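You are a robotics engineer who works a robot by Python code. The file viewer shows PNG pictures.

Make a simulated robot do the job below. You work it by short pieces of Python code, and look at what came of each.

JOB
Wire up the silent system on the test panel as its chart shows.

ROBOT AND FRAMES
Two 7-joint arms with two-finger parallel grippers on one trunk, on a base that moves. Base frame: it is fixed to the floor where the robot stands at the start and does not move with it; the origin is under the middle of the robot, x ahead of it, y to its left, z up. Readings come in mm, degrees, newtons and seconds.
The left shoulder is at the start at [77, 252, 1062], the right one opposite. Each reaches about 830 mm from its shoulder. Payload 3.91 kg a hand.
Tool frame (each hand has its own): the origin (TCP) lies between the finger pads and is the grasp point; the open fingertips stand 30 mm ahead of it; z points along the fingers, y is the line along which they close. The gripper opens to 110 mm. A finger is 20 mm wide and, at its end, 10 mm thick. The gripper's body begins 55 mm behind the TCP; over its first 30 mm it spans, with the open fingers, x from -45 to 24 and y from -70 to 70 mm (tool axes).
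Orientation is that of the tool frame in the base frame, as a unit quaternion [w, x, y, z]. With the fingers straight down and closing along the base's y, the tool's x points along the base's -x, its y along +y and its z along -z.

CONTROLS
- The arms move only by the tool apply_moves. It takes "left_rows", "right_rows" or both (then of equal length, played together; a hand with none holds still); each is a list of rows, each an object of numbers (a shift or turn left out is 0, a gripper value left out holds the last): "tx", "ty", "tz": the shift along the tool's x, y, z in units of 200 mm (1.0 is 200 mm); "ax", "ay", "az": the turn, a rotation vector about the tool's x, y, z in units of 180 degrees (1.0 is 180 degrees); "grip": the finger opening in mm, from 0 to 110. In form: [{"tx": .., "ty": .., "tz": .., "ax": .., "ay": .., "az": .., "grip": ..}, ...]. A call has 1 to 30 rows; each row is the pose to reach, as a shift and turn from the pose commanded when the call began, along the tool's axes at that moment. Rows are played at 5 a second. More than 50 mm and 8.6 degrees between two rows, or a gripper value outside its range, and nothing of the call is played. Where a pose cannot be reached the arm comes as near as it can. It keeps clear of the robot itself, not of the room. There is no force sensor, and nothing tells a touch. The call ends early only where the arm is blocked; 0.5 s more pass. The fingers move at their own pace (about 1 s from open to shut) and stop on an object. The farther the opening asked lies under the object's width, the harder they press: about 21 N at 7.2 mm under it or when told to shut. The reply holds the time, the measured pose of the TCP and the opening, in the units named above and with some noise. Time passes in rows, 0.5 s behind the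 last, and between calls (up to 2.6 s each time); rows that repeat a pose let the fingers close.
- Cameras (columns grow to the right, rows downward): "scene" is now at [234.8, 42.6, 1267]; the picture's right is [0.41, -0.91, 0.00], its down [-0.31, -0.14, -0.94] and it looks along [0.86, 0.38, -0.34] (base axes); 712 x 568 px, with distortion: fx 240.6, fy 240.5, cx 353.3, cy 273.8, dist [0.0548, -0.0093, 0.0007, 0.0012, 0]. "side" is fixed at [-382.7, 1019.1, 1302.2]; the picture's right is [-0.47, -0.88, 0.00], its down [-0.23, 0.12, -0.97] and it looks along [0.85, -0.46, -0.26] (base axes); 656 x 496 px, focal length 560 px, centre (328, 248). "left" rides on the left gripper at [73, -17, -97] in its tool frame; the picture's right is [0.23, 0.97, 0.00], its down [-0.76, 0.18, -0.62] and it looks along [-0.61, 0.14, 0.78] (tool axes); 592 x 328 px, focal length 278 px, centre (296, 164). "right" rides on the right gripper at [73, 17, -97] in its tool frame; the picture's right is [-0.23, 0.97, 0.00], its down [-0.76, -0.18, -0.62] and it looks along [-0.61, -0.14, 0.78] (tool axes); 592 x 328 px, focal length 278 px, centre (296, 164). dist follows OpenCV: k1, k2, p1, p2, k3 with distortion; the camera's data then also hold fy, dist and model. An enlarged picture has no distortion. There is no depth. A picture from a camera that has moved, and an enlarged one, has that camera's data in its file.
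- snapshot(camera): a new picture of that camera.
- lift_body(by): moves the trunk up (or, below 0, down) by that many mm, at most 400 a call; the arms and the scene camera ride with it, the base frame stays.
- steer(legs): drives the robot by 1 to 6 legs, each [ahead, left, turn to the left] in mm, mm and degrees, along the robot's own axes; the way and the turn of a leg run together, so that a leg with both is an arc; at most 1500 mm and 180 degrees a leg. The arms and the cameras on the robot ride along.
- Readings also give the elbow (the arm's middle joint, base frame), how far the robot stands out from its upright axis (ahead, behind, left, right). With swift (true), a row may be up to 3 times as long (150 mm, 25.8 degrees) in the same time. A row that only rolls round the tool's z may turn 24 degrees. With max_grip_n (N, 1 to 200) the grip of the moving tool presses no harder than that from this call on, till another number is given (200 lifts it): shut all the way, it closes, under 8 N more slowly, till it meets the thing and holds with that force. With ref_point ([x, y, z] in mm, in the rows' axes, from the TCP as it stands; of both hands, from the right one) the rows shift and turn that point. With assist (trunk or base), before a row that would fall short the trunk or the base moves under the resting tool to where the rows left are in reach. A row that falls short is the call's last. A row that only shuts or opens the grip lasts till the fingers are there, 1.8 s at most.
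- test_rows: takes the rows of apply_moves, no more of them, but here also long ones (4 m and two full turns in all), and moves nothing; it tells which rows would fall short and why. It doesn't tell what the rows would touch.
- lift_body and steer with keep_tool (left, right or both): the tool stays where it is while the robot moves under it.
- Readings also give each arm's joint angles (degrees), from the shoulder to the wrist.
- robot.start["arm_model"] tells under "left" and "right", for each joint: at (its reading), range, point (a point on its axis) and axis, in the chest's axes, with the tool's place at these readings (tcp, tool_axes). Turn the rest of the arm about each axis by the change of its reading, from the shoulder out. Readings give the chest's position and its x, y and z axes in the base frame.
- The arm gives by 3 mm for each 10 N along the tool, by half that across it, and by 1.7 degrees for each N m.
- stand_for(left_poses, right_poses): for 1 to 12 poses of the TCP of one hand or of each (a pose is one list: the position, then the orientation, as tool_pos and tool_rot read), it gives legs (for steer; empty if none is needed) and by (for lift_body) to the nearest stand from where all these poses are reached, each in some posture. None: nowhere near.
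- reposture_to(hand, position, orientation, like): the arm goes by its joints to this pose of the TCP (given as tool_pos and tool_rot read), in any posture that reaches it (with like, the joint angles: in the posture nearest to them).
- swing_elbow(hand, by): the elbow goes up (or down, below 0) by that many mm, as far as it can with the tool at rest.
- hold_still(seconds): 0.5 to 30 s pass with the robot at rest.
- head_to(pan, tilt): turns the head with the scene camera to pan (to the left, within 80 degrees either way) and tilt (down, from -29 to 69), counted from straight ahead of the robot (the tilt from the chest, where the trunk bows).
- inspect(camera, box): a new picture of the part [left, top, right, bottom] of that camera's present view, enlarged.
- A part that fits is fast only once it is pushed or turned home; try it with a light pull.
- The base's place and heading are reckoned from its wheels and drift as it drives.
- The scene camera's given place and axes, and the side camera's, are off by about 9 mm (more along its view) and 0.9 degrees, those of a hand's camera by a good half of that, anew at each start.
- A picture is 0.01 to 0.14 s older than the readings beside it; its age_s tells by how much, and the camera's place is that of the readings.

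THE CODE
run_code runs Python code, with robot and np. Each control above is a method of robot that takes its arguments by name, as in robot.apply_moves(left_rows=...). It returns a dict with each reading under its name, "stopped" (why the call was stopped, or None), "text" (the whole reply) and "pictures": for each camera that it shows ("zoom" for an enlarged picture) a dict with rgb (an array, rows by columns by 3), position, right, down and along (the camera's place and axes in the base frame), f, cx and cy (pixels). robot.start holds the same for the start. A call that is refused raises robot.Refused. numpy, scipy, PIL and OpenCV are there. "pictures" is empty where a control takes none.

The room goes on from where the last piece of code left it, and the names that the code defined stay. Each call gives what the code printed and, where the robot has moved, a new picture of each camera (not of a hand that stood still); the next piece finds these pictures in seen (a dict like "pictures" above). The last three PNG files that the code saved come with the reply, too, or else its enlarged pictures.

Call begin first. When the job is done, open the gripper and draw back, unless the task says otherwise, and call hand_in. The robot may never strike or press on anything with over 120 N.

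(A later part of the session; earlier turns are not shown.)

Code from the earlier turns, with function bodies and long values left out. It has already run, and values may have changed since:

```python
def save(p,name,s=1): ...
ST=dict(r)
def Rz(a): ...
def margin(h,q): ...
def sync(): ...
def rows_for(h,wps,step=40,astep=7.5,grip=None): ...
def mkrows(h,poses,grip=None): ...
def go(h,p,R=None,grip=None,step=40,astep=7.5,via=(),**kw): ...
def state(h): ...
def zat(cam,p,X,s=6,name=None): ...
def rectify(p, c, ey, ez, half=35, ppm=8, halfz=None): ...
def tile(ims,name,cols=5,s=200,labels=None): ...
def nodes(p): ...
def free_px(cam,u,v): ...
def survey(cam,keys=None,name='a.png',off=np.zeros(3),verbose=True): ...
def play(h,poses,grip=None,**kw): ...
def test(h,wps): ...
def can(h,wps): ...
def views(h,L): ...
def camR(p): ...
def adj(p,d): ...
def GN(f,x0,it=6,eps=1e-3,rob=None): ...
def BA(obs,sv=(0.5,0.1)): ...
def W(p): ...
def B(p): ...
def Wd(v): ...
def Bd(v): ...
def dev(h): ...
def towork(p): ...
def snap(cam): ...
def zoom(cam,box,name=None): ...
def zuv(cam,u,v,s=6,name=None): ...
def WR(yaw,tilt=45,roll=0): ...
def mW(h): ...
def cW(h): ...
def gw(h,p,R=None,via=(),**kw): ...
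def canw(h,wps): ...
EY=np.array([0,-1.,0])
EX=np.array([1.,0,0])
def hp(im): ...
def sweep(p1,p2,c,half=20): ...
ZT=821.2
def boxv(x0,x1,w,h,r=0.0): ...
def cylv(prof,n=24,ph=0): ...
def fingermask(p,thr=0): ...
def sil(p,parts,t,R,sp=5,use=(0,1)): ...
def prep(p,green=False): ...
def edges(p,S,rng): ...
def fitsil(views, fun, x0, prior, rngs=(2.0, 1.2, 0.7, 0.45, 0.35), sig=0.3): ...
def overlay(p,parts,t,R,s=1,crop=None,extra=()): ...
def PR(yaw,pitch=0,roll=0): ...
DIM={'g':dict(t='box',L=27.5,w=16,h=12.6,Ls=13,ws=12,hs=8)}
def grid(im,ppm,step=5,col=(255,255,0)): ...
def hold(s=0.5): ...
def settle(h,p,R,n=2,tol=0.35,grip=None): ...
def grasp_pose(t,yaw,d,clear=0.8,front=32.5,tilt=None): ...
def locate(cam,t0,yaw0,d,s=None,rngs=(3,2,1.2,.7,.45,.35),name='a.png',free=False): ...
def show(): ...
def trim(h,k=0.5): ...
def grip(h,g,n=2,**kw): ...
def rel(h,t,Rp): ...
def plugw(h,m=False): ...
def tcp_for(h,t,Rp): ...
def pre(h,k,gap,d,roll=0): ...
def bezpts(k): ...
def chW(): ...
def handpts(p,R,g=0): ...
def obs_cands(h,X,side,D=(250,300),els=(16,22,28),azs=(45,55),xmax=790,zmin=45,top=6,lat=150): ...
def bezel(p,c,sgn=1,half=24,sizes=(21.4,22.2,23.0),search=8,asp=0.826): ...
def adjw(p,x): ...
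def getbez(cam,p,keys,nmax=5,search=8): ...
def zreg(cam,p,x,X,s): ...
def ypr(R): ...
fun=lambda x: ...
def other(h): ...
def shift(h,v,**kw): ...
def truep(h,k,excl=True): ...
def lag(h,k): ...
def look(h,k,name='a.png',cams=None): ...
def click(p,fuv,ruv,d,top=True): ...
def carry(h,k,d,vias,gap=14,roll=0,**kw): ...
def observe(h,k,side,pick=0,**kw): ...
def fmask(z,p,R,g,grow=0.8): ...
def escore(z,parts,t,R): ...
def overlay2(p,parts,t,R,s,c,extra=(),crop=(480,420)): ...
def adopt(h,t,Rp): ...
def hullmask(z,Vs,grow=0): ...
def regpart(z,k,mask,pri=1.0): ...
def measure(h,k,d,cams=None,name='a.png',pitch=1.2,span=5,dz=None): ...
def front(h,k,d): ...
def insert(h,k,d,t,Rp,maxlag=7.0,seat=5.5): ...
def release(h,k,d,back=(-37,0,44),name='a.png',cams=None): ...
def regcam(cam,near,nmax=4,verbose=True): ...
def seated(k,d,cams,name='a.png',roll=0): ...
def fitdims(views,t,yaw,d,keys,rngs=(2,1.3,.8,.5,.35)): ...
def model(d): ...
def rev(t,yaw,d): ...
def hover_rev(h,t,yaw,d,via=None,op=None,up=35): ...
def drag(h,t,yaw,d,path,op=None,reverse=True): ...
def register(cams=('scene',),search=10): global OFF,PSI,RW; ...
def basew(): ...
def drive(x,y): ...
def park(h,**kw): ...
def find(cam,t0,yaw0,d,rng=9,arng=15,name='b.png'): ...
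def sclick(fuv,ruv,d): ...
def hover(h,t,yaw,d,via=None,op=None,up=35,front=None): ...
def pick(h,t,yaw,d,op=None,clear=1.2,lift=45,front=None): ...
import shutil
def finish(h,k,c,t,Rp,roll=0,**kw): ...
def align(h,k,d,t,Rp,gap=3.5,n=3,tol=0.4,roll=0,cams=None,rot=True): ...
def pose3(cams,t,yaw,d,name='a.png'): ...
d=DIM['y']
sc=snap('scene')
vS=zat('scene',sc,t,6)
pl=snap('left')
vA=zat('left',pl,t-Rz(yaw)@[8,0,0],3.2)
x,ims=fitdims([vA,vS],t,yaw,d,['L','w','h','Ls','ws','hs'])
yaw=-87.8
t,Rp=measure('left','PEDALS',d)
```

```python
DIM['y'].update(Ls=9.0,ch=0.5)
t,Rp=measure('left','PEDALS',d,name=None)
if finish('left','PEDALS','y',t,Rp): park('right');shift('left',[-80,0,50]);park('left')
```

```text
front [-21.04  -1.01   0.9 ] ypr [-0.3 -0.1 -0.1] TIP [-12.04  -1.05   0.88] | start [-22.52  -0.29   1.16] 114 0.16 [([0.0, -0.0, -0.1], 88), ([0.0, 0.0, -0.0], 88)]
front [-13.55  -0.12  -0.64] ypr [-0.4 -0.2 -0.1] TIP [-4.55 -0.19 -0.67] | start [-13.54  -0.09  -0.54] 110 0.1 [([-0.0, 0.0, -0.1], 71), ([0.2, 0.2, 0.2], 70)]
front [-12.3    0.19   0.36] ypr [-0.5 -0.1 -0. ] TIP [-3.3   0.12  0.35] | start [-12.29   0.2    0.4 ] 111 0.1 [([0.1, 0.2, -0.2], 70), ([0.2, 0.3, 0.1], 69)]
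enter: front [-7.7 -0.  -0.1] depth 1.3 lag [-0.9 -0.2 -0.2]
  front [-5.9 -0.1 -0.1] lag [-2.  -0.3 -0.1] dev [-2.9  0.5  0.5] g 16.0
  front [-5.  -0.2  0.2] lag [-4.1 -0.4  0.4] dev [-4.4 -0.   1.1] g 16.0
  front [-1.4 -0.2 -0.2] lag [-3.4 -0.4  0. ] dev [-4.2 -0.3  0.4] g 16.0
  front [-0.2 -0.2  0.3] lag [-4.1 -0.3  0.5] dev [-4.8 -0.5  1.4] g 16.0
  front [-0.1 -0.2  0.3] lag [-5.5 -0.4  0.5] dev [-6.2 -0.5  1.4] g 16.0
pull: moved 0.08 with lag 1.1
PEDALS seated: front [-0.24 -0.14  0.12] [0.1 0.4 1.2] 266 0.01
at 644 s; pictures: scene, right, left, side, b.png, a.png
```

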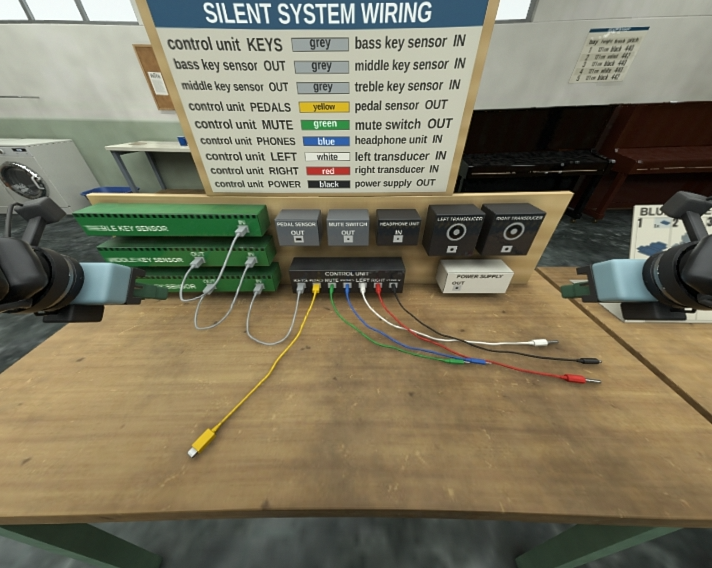

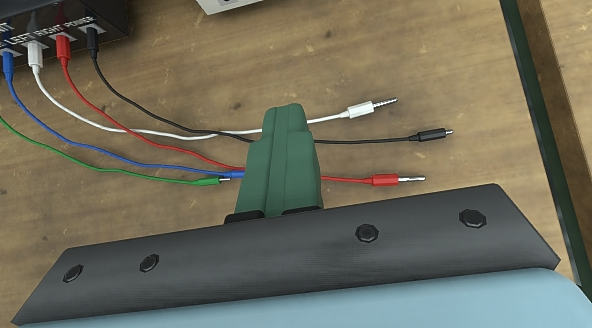

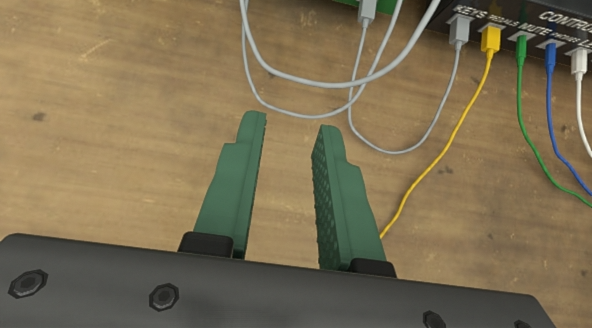

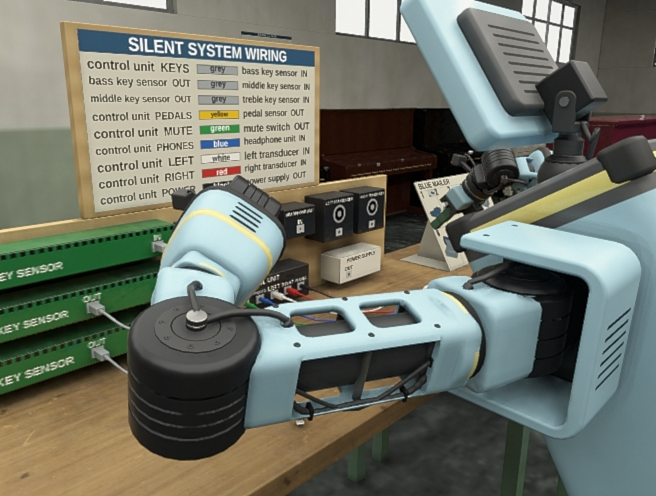

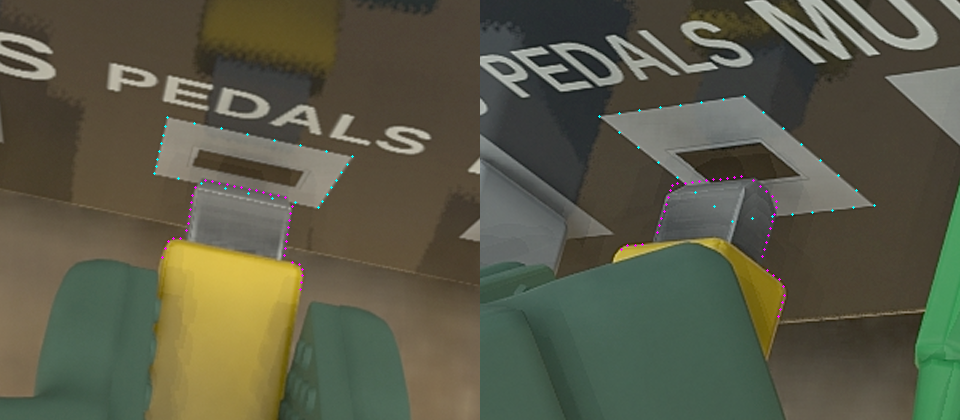

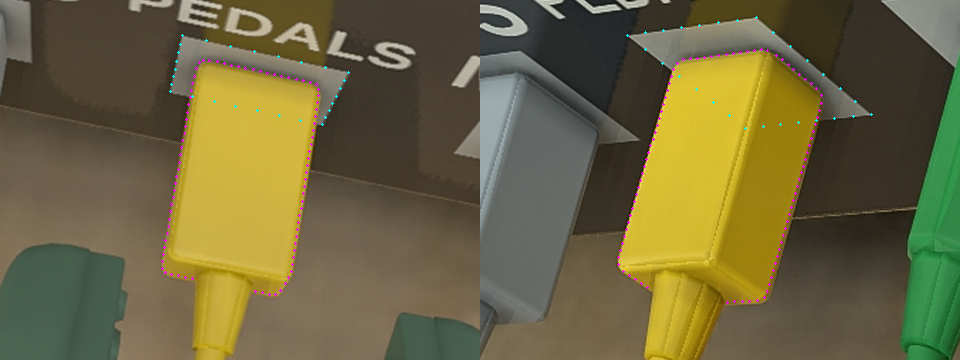

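```python
t,yaw=sclick((196,449),(211,434),d);print(t,yaw)
drive(112,430);register()
t,yaw=find('scene',t,yaw,d,name='b.png')
t,yaw=hover('right',t,yaw,d,via=[([600,330,1000],WR(60)),([550,490,970],WR(115))],op=40)
```

```text
[506.11 568.36 825.85] 147.52630067849398
None []
(array([103.76, 435.9 ]), np.float64(-0.048202115004595925))
register ['PED', 'MSW', 'HP', 'LT', 'RT', 'PSU'] [ 0.02 -0.75 -0.07  0.  ] sd [0.13 0.05 0.02 0.02] rms 0.07
found [505.3 568.9 825.8 149.6] 114 0.02
right W [533.8 552.  884.8] dev [ 0.3 -0.2 -0.2] [ 0.03  0.11 -0.18] g 39.9 q [102  -1 -73  70 -69  91 -79] elb [498. 214. 984.] chest z 1094.1 t 652.5
plug [505.4 568.7 825.8 149.7  -0.    0. ] (153, 0.015616933617456313)
at 652 s; pictures: scene, right, left, side, b.png, a.png
```

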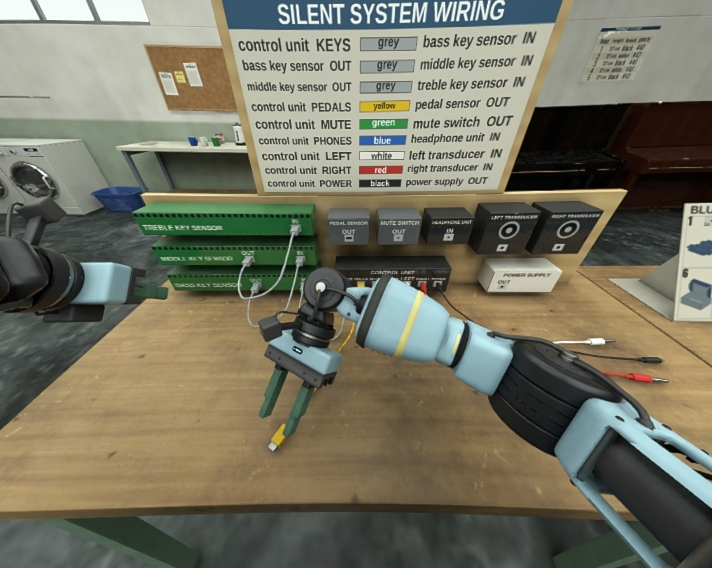

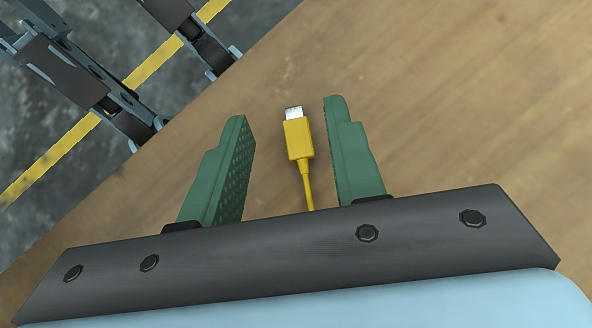

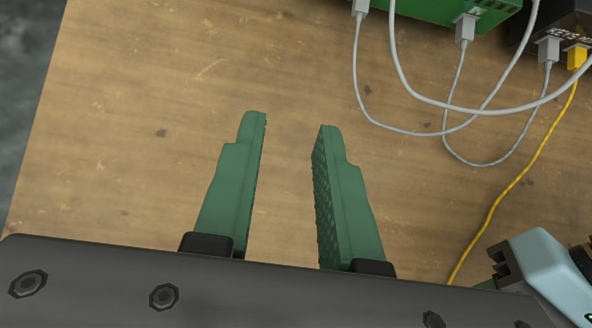

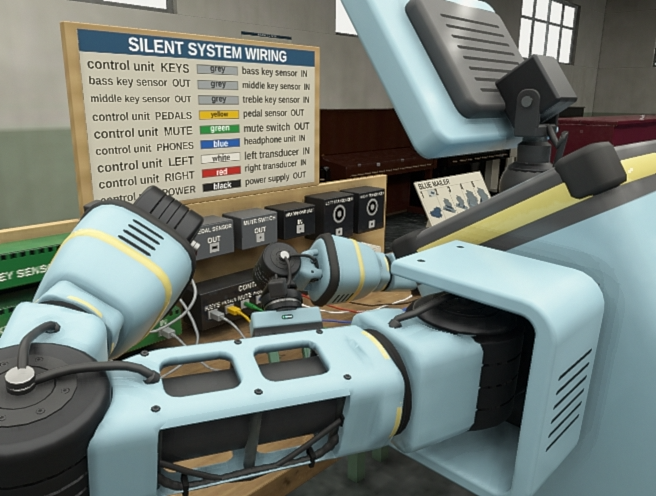

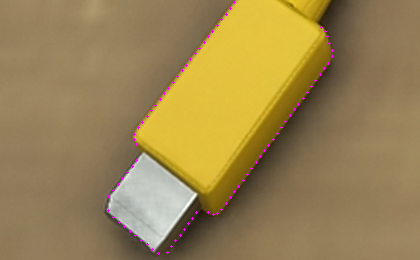

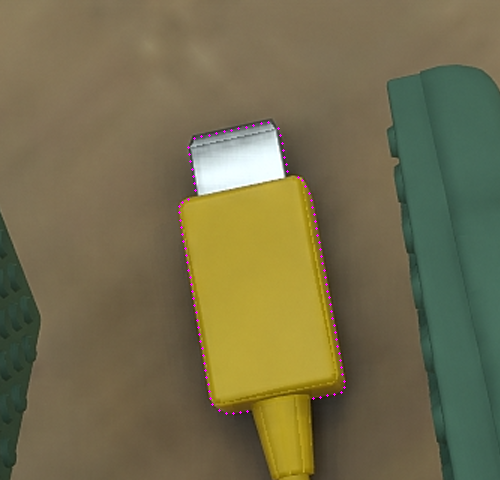

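```python
pick('right',t,yaw,d,op=30,clear=0.8,lift=20)
carry('right','PED',d,[[570,555,880,120],[660,520,950,70],[750,470,1000,20]])
observe('left','PED',-1,D=(330,380,430),els=(16,20,24),azs=(48,55,62),zmin=60,xmax=700)
hold();t,Rp=measure('right','PED',d,pitch=2)
```

```text
down dev [-0.4 -0.2  0.1]
right W [532.9 552.8 871.2] dev [-0.5  0.5  0.9] [ 0.15 -0.26 -0.12] g 16.1 q [101  -1 -74  69 -70  91 -81] elb [497. 215. 979.] chest z 1094.1 t 656.0
right W [ 812.4  454.8 1035.6] dev [0.4 0.3 0.3] [ 0.07 -0.13  0.07] g 16.1 q [ 124    2  -78   65 -132   80   62] elb [ 517.  201. 1107.] chest z 1091.0 t 663.7
17.6 [ 668.59  684.13 1026.37] [  97.   66.  -54.  126. -124.   56.   73.] (380, 16, 55, -5, 55, -30, 449, 49)
15.3 [ 662.98  731.03 1043.05] [  83.   79.  -47.  125. -126.   27.   50.] (430, 16, 55, -25, 76, -15, 406, 48)
14.8 [ 663.33  707.33 1099.42] [ 98.  76. -52. 120. -96.  30.  24.] (430, 24, 55, -35, 76, -15, 337, 53)
left W [ 667.9  681.7 1026.9] dev [-0.7 -2.4  0.5] [0.08 0.22 0.08] g 0.6 q [ 113   69  -73  126 -124   50   78] elb [ 323.  987. 1068.] chest z 1091.1 t 665.7
front [-23.82   0.97   0.12] ypr [0.5 0.5 0.1] TIP [-14.82   1.05   0.21] | start [-23.99   0.45   0.9 ] 85 0.08 [([0.0, 0.0, -0.0], 88), ([0.0, -0.0, -0.0], 88)]
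at 666 s; pictures: scene, right, left, side, a.png
```

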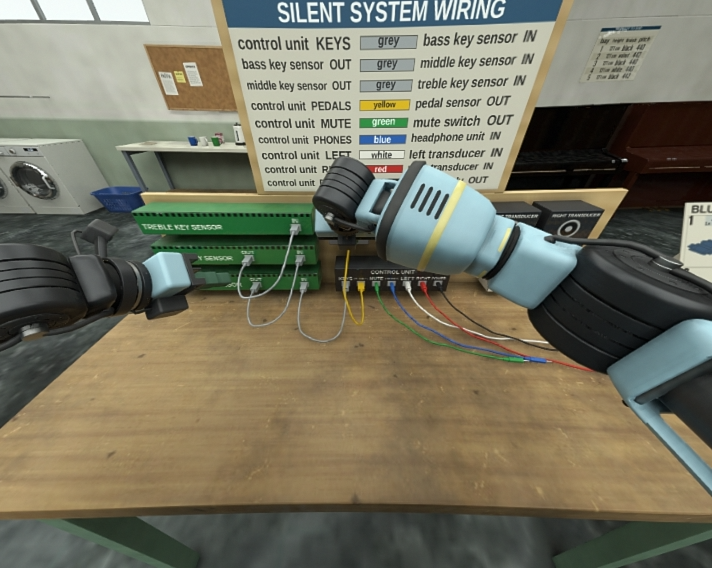

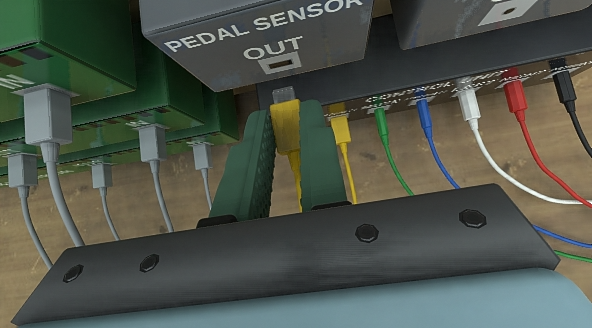

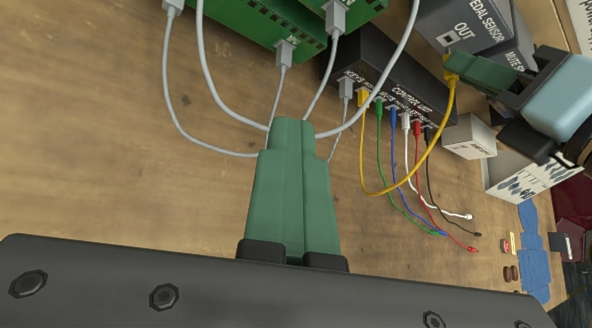

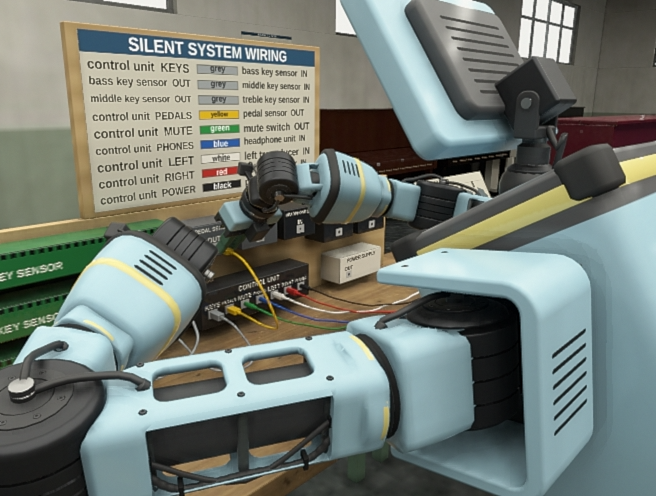

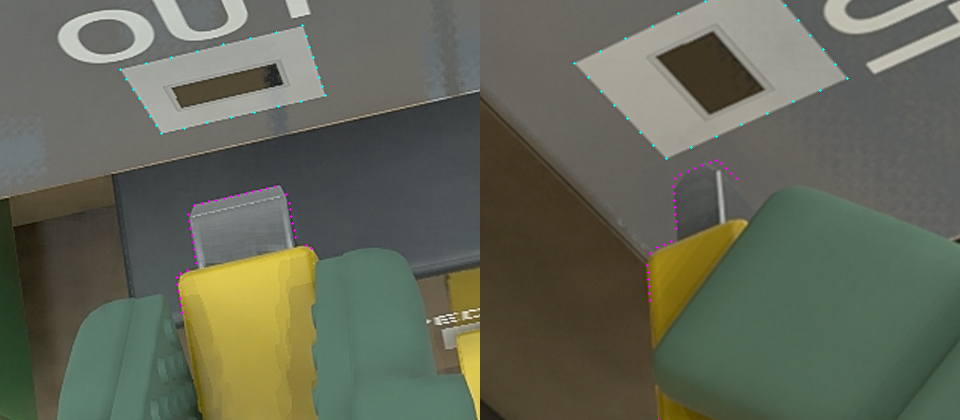

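```python
if finish('right','PED','y',t,Rp):
    park('left');shift('right',[-70,0,0]);park('right')
    drive(112,215);register()
    sc=snap('scene');z=zat('scene',sc,[670,60,825],3);save(grid(rectify(z,np.array([680,40,ZT+4]),EY,EX,220,2.4,90)[0],2.4,20),'c.png')
```

```text
front [-12.88  -0.05  -0.19] ypr [ 0.4 -0.6  0.1] TIP [-3.88  0.01 -0.28] | start [-12.75   0.05  -0.44] 102 0.07 [([-0.1, -0.0, 0.1], 71), ([-0.1, -0.6, 0.3], 67)]
enter: front [-7.  -0.4 -0. ] depth 2.0 lag [-0.2 -0.3  0. ]
  front [-5.8 -0.   0.2] lag [-1.9  0.   0.3] dev [-2.7  0.5  0.5] g 16.1
  front [-4.3  0.1  0.3] lag [-3.3  0.2  0.6] dev [-4.3  0.7  1.1] g 16.1
  front [-0.8  0.4  0.2] lag [-2.8  0.4  0.4] dev [-5.   1.2  1.1] g 16.1
  front [-0.1  0.3  0.4] lag [-3.5  0.3  0.7] dev [-4.3  0.7  0.7] g 16.1
  front [-0.1  0.4  0.2] lag [-4.9  0.4  0.6] dev [-5.6  0.8  0.8] g 16.1
  front [-0.   0.4  0.2] lag [-6.3  0.5  0.7] dev [-7.   0.7  1. ] g 16.1
pull: moved 0.02 with lag 0.9
PED seated: front [-0.23  0.23  0.19] [-0.  -0.3 -1.5] 258 0.02
None []
(array([111.77, 211.25]), np.float64(0.11852389676304753))
register ['MSW', 'HP', 'LT', 'RT', 'PSU'] [ 1.12 -1.82 -0.16 -0.01] sd [0.18 0.05 0.04 0.02] rms 0.08
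at 686 s; pictures: scene, right, left, side, b.png, a.png, c.png
```

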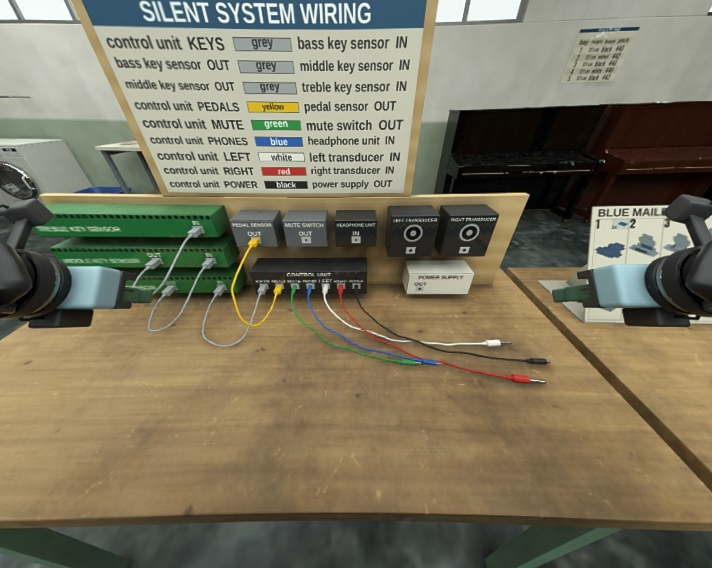

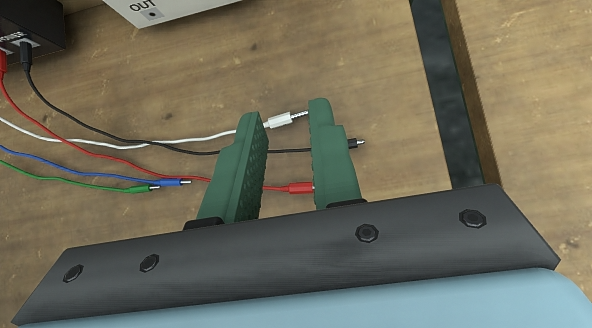

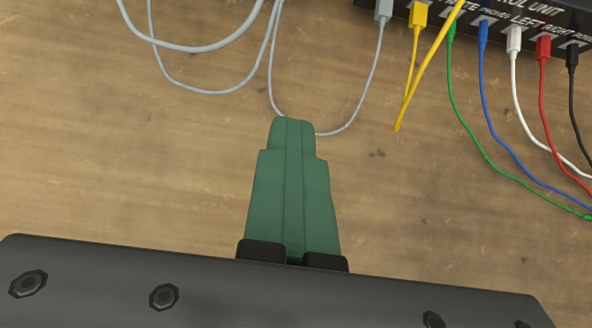

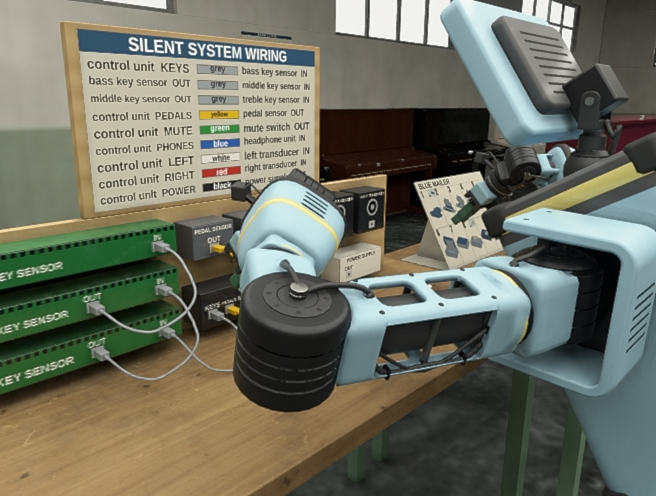

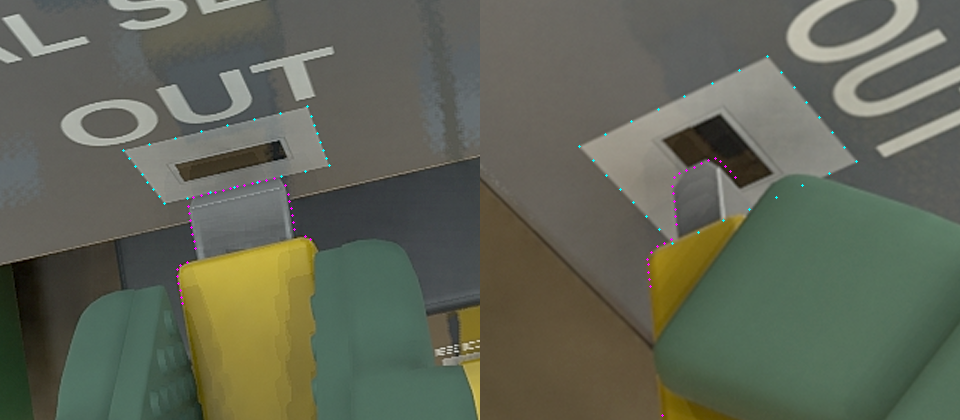

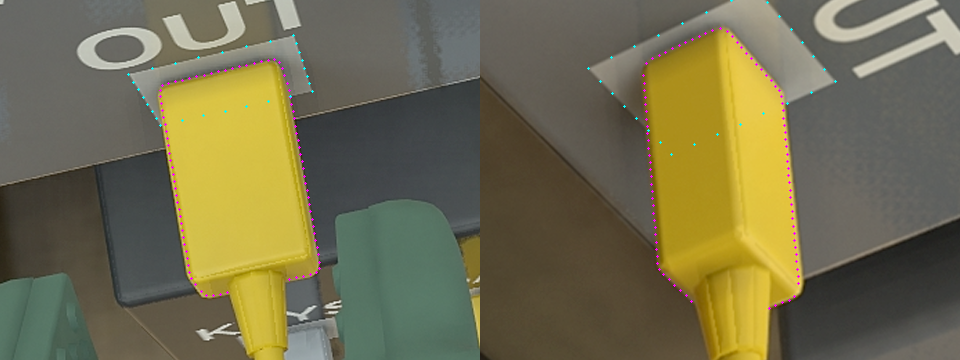

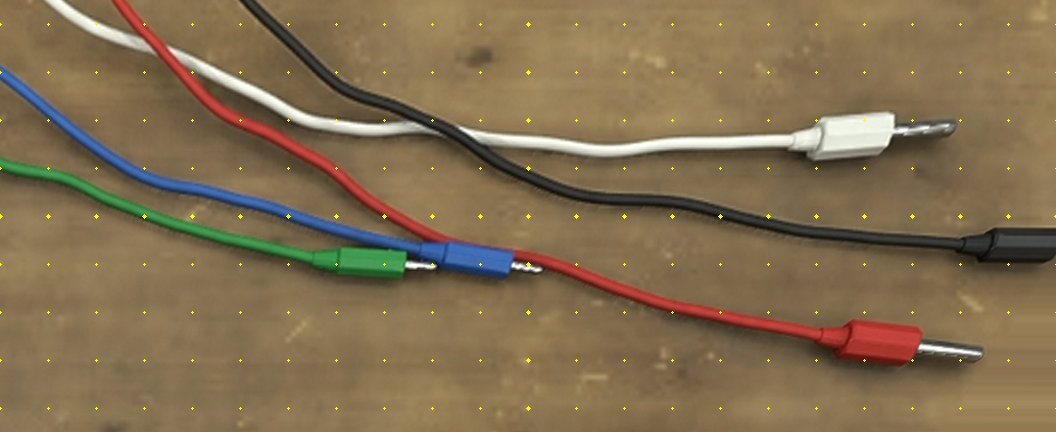

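```python
def pinch_pose(c,yaw,clear=0.7):
    R=WR(yaw);p=np.array([c[0],c[1],0.])-Rz(yaw)@[14.1,0,0];p[2]=ZT+28.3+clear;return p,R
def ortho(cam,c,half=60,ppm=4,z=ZT+2.2,s=1.6,name='a.png',halfx=None):
    p=snap(cam);c=np.array([c[0],c[1],z]);zz=zat(cam,p,c,s)
    im=grid(rectify(zz,c,EY,EX,half,ppm,halfx)[0],ppm,10)
    if name:save(im,name)
    return im
c=[697,240];p,R=pinch_pose(c,70)
a=ortho('scene',c,50,5,s=6,name=None)
gw('right',p+[0,0,45],R,via=[([660,80,990],WR(45)),(p+[0,0,90],R)],grip=50);hold();state('right')
b=ortho('right',c,50,5,name=None);tile([a,b],'a.png',2,500)
```

```text
right W [692.2 227.5 896.6] dev [0.  0.7 1.4] [-0.28  0.06  0.21] g 49.8 q [ 104   26  -76   94 -100   53   -7] elb [ 492. -163. 1000.] chest z 1092.3 t 689.2
at 689 s; pictures: scene, right, side, a.png
```

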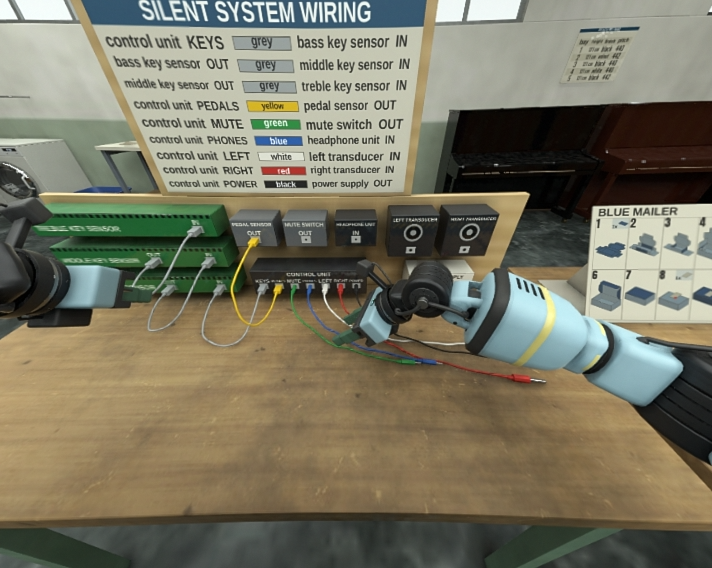

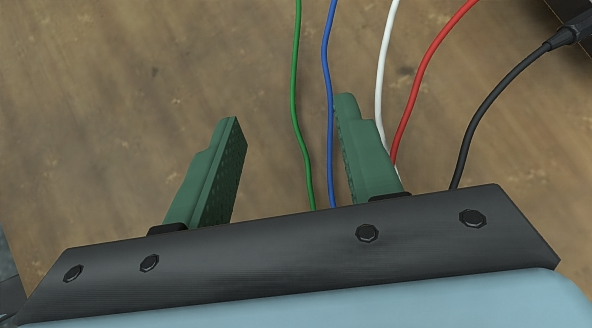

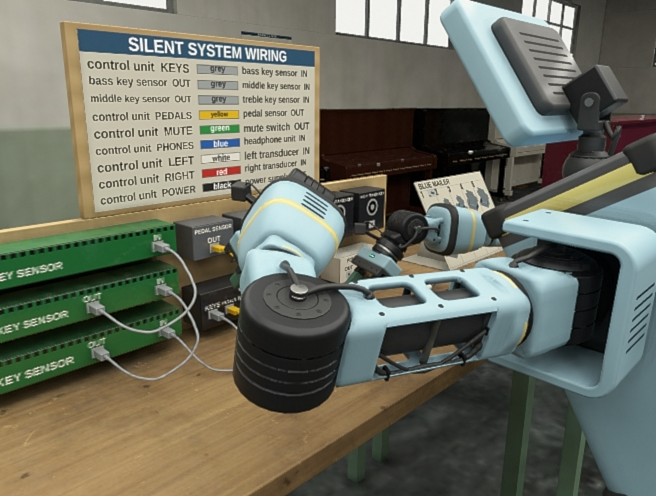

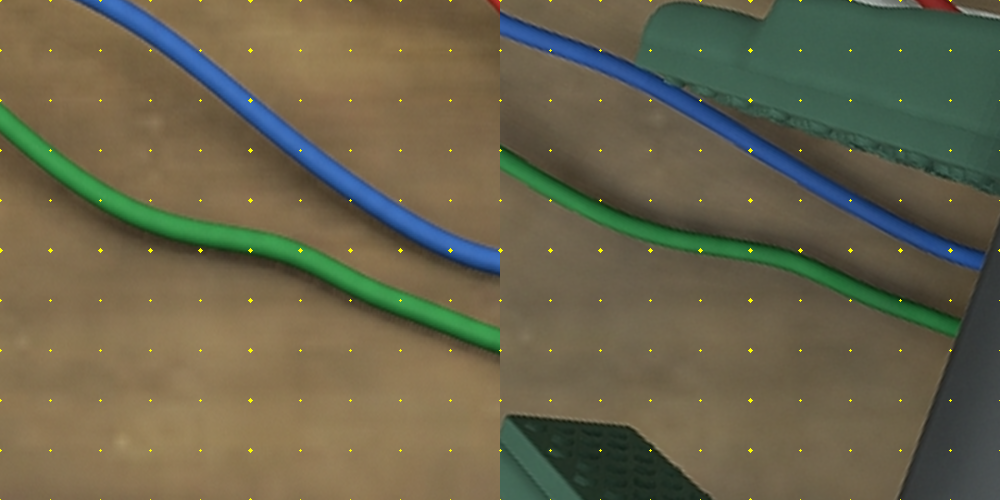

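```python
def pull(h,c,yaw,path,op=13,lift=5,clear=0.7):
    p,R=pinch_pose(c,yaw,clear);wps=[(p+[0,0,lift],R)]
    for x,y,a in path:
        pp,RR=pinch_pose([x,y],a,clear);wps.append((pp+[0,0,lift],RR))
    if not canw(h,[(p,R)]+wps):raise RuntimeError('unreachable')
    gw(h,p+[0,0,30],R,grip=op,step=20);grip(h,op,2);gw(h,p,R,step=6);print('down',dev(h)[0].round(1));grip(h,0,3);print('held',ST[h+'_grip_width'])
    save(snap(h),'b.png')
    gw(h,*wps[-1],via=wps[:-1],step=10,astep=4);shift(h,[0,0,-lift+.5],step=3);grip(h,op+4,3);shift(h,[0,0,60],step=20);state(h)
pull('right',[699.5,262],68,[[672,315,62],[660,362,58]])
park('right')
sc=snap('scene');z=zat('scene',sc,[670,180,825],3);save(grid(rectify(z,np.array([660,180,ZT+4]),EY,EX,220,2.4,100)[0],2.4,20),'c.png')
```

```text
down [0.2 1.1 1.8]
held 2.5
right W [651.7 351.  913.1] dev [-0.9  1.   2.4] [ 0.   -0.02  0.08] g 16.5 q [ 105    9  -78   94 -125   60   28] elb [ 512.  -61. 1000.] chest z 1095.0 t 699.1
at 703 s; pictures: scene, right, side, b.png, c.png
```

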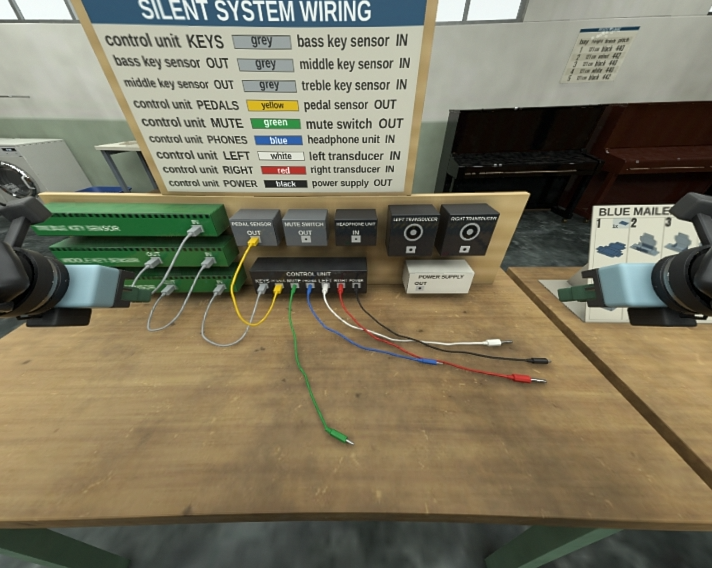

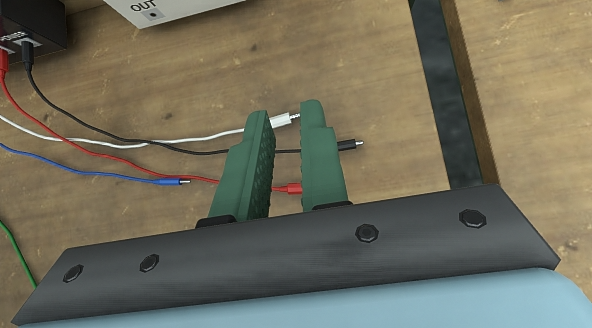

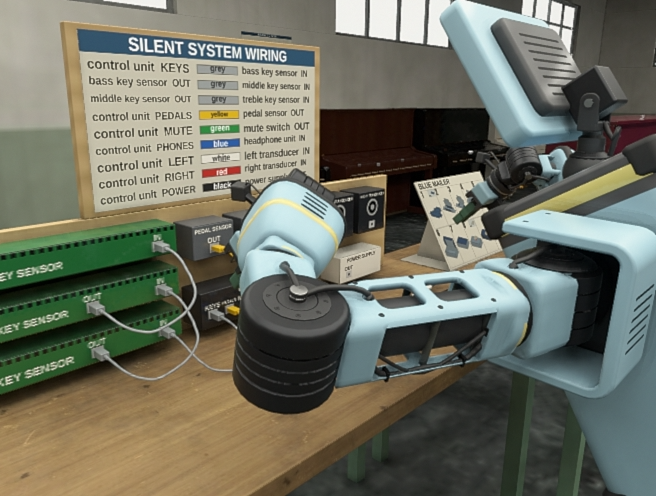

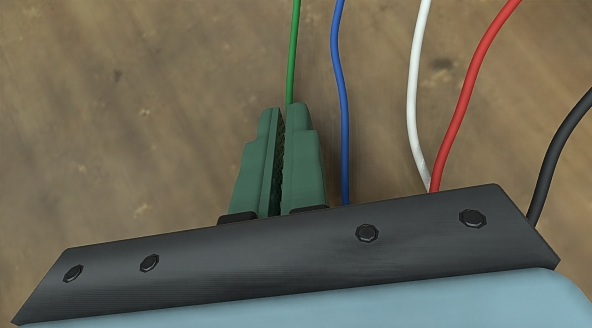

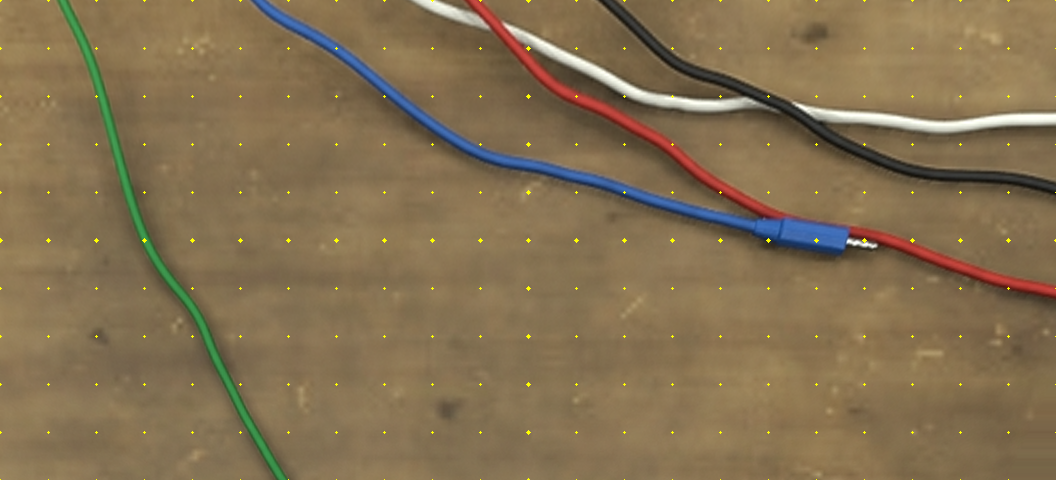

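```python
d=DIM['gn'];t,yaw=sclick((346,440),(333,433),d);print(t,yaw);t,yaw=find('scene',t,yaw,d,name=None)
t,yaw=hover('left',t,yaw,d,via=[([600,420,1010],WR(-55))],op=32);shutil.move('a.png','b.png')
pick('left',t,yaw,d,op=23,clear=0.8,lift=20)
carry('left','MSW',d,[[580,255,880,-95],[665,285,950,-55],[750,320,1000,-15]])
observe('right','MSW',1,D=(280,330,380),els=(12,16,20,24),azs=(48,55,62),zmin=80)
hold();t,Rp=measure('left','MSW',d,pitch=2)
```

```text
[517.57 233.39 825.7 ] -114.59131990116462
found [ 517.3  233.   825.7 -115.5] 82 0.02
left W [532.4 264.3 887.7] dev [ 0.  -0.1  1.2] [-0.03 -0.06  0.12] g 31.9 q [104  41 -80 111 -67  64 -55] elb [ 447.  658. 1012.] chest z 1094.7 t 708.4
plug [ 518.7  233.6  825.7 -115.3   -0.     0. ] (131, 0.1161439399610116)
down dev [ 0.1  0.3 -1.5]
left W [535.2 266.9 869.6] dev [ 1.6  1.6 -0.7] [-0.11 -0.01 -0.03] g 8.8 q [102  41 -80 110 -68  63 -57] elb [ 445.  659. 1001.] chest z 1094.7 t 712.0
left W [ 805.3  334.4 1035.8] dev [ 0.6 -0.   0.4] [-0.02 -0.04 -0.07] g 8.8 q [ 125   26  -83   87 -126   77   62] elb [ 496.  584. 1116.] chest z 1098.1 t 718.9
23.7 [ 729.89  139.1  1009.9 ] [ 101.   35.  -63.  111. -138.   62.   77.] (330, 16, 62, 12, 55, 30, 143, 49)
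22.2 [ 707.33   96.66 1023.68] [ 100.   43.  -59.  118. -134.   63.   76.] (380, 16, 62, 12, 55, 30, 143, 49)
21.6 [ 738.75  119.43 1014.75] [ 109.   36.  -70.  110. -138.   68.   70.] (330, 20, 62, 12, 55, 15, 83, 41)
right W [ 730.1  139.5 1011.3] dev [0.2 0.4 1.4] [-0.04 -0.24  0.03] g 0.0 q [ 100   35  -62  111 -139   63   76] elb [ 466. -211. 1002.] chest z 1099.5 t 721.5
front [-24.     0.16   0.81] ypr [-0.5 -0.   0.1] TIP [-10.     0.05   0.8 ] | start [-26.75   1.01   0.9 ] 130 0.08 [([0.0, 0.0, 0.0], 88), ([0.0, 0.0, -0.0], 88)]
at 722 s; pictures: scene, right, left, side, b.png, a.png
```

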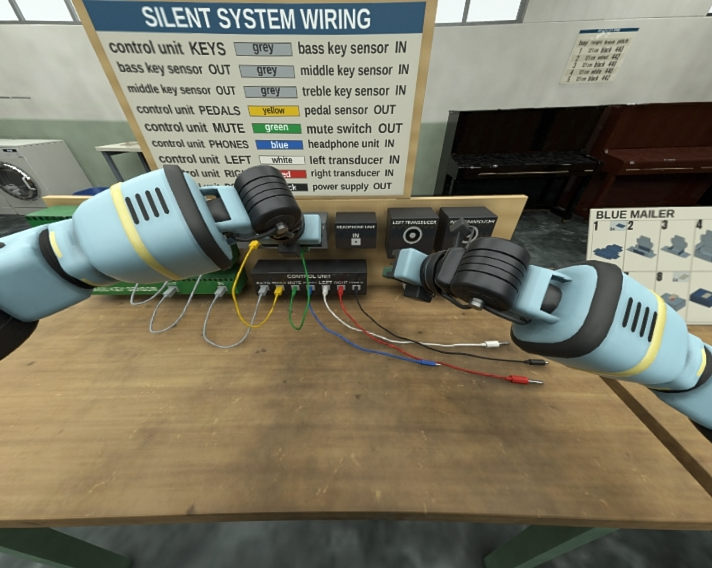

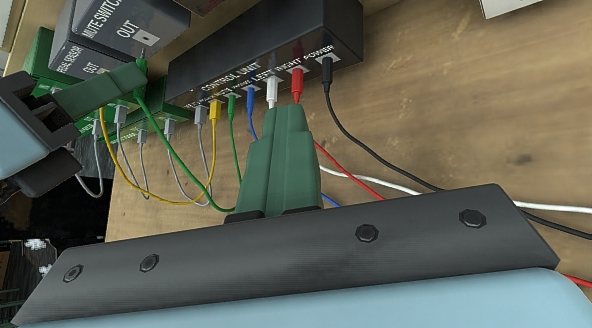

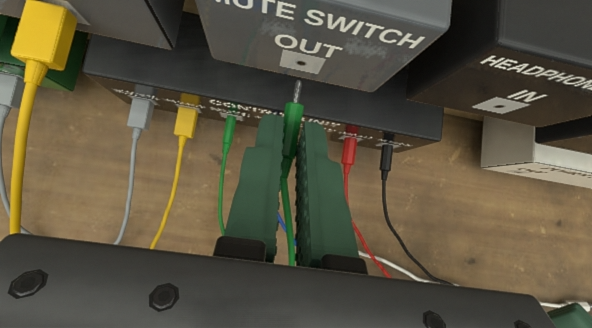

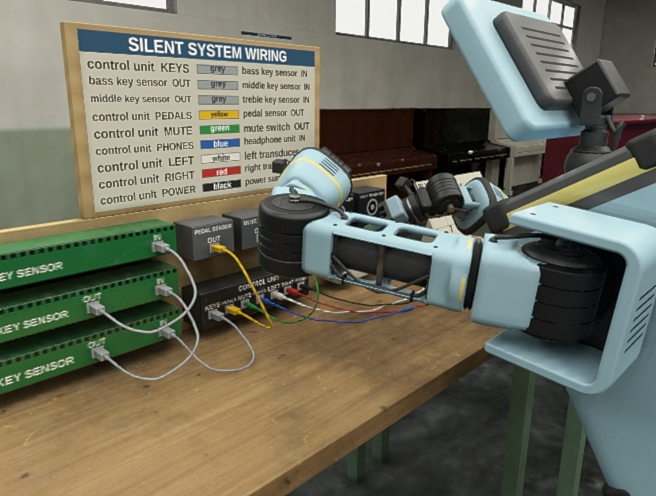

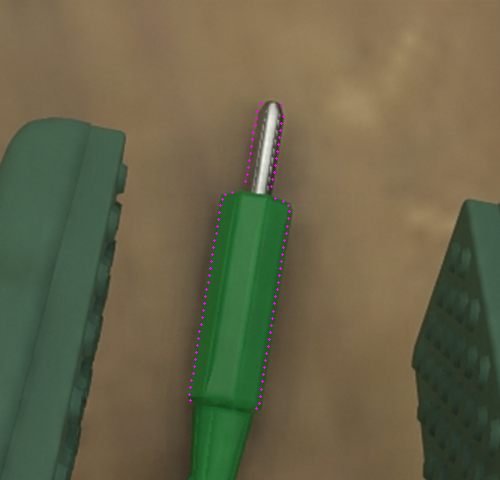

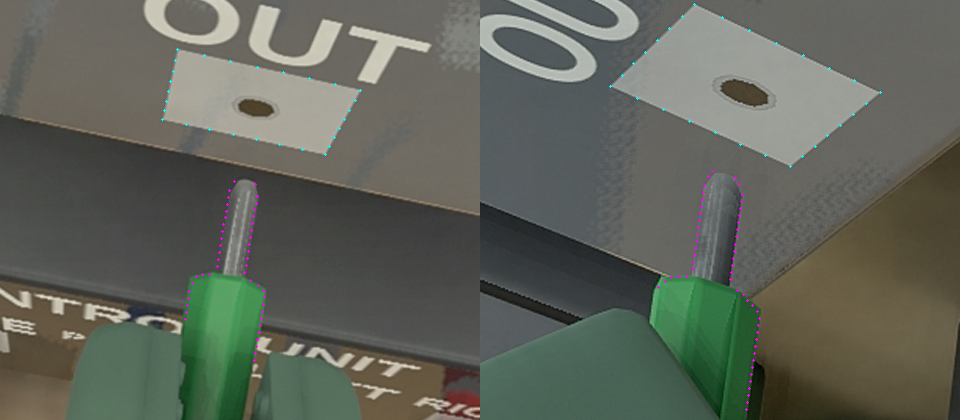

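```python
if finish('left','MSW','gn',t,Rp): park('right');shift('left',[-80,0,0]);park('left')
```

```text
front [-17.34  -0.81  -0.44] ypr [-0.2 -0.1  0.1] TIP [-3.34 -0.85 -0.47] | start [-17.42  -0.8   -0.43] 126 0.04 [([0.0, -0.0, 0.0], 80), ([0.0, 0.0, -0.0], 80)]
front [-17.71   0.1   -0.47] ypr [-0.1  0.1  0.1] TIP [-3.71  0.07 -0.45] | start [-17.8    0.11  -0.48] 126 0.02 [([-0.0, -0.0, 0.0], 80), ([0.0, 0.0, -0.0], 79)]
front [-17.51   0.03  -0.26] ypr [-0.1 -0.   0.1] TIP [-3.51  0.01 -0.26] | start [-17.56   0.    -0.25] 129 0.08 [([-0.0, 0.0, 0.0], 80), ([0.0, -0.0, 0.0], 80)]
enter: front [-11.7   0.2   0.4] depth 2.3 lag [0.1 0.2 0.5]
  front [-9.3  0.1  0.4] lag [-1.5  0.1  0.5] dev [-0.6 -0.1 -0.2] g 8.8
  front [-5.9  0.1  0.4] lag [-2.   0.   0.6] dev [-2.  -0.3 -0.8] g 8.8
  front [-4.4 -0.1  0.4] lag [-3.4 -0.2  0.8] dev [-2.5  0.6 -0.9] g 8.8
  front [-1.4 -0.3  0.5] lag [-3.4 -0.3  0.9] dev [-3.9 -0.2 -0.7] g 8.7
  front [ 0.3 -0.2  0.5] lag [-3.6 -0.2  0.8] dev [-3.4  0.3  0. ] g 8.7
  front [ 0.3 -0.3  0.4] lag [-5.  -0.3  0.8] dev [-4.8  0.2  0.1] g 8.7
  front [ 0.5 -0.2  0.3] lag [-6.2 -0.2  0.9] dev [-6.1  0.3  0.2] g 8.7
pull: moved 0.03 with lag 1.1
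MSW seated: front [0.3  0.15 0.09] [ 0.1 -0.7  5.9] 209 0.08
at 742 s; pictures: scene, right, left, side, b.png, a.png
```

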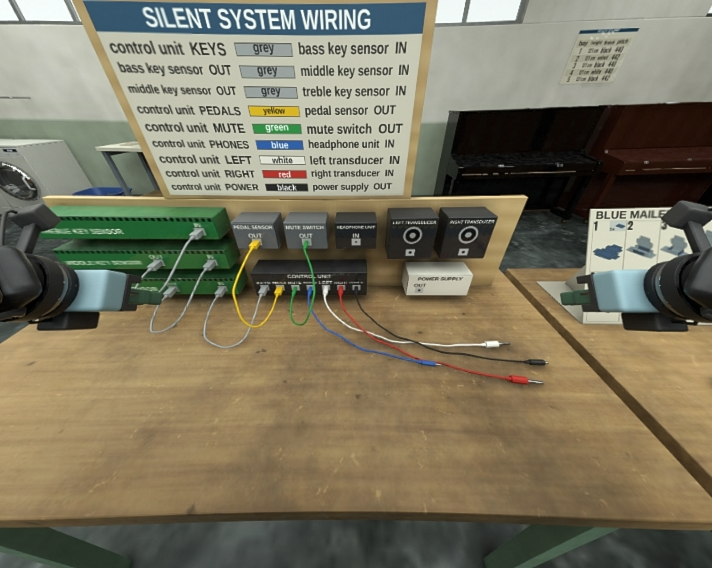

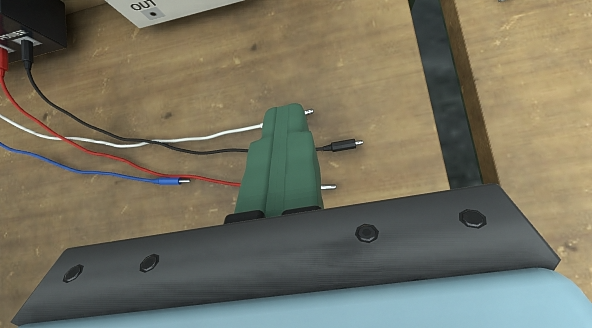

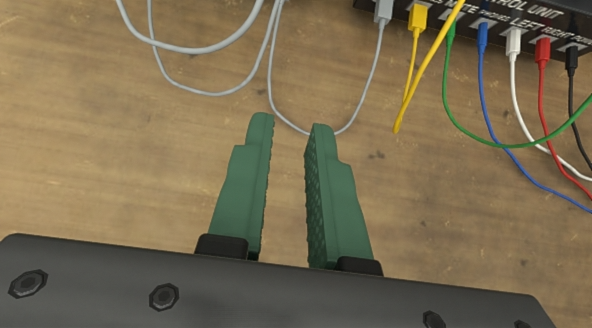

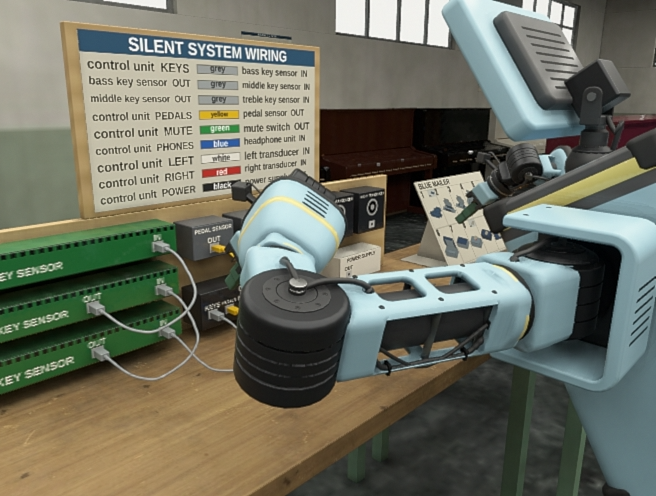

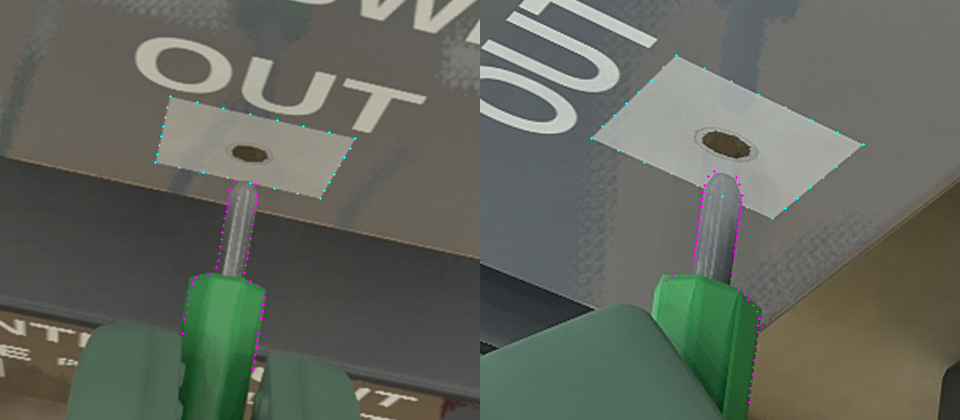

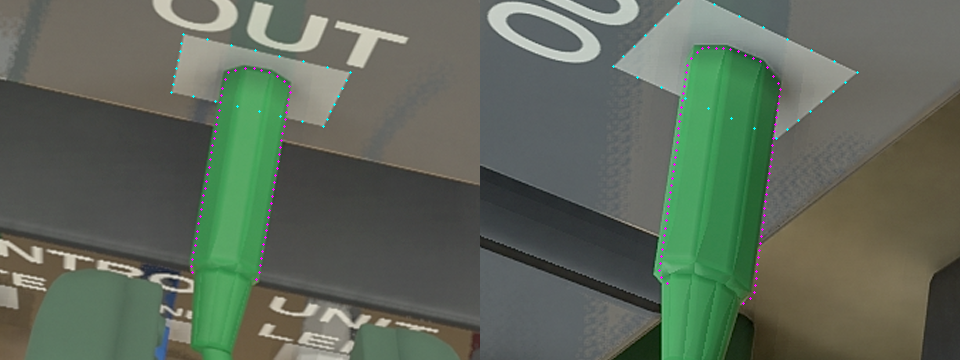

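```python
c=[684,155];p,R=pinch_pose(c,75)
a=ortho('scene',c,50,5,s=6,name=None)
gw('right',p+[0,0,45],R,via=[([660,20,990],WR(45)),(p+[0,0,90],R)],grip=50);hold();state('right')
b=ortho('right',c,50,5,name=None);tile([a,b],'a.png',2,500)
```

```text
right W [679.4 142.7 897.3] dev [-0.9  1.3  2.1] [0.14 0.21 0.06] g 50.2 q [ 97  38 -68  98 -91  57 -23] elb [ 448. -225.  989.] chest z 1099.7 t 745.0
at 745 s; pictures: scene, right, side, a.png
```

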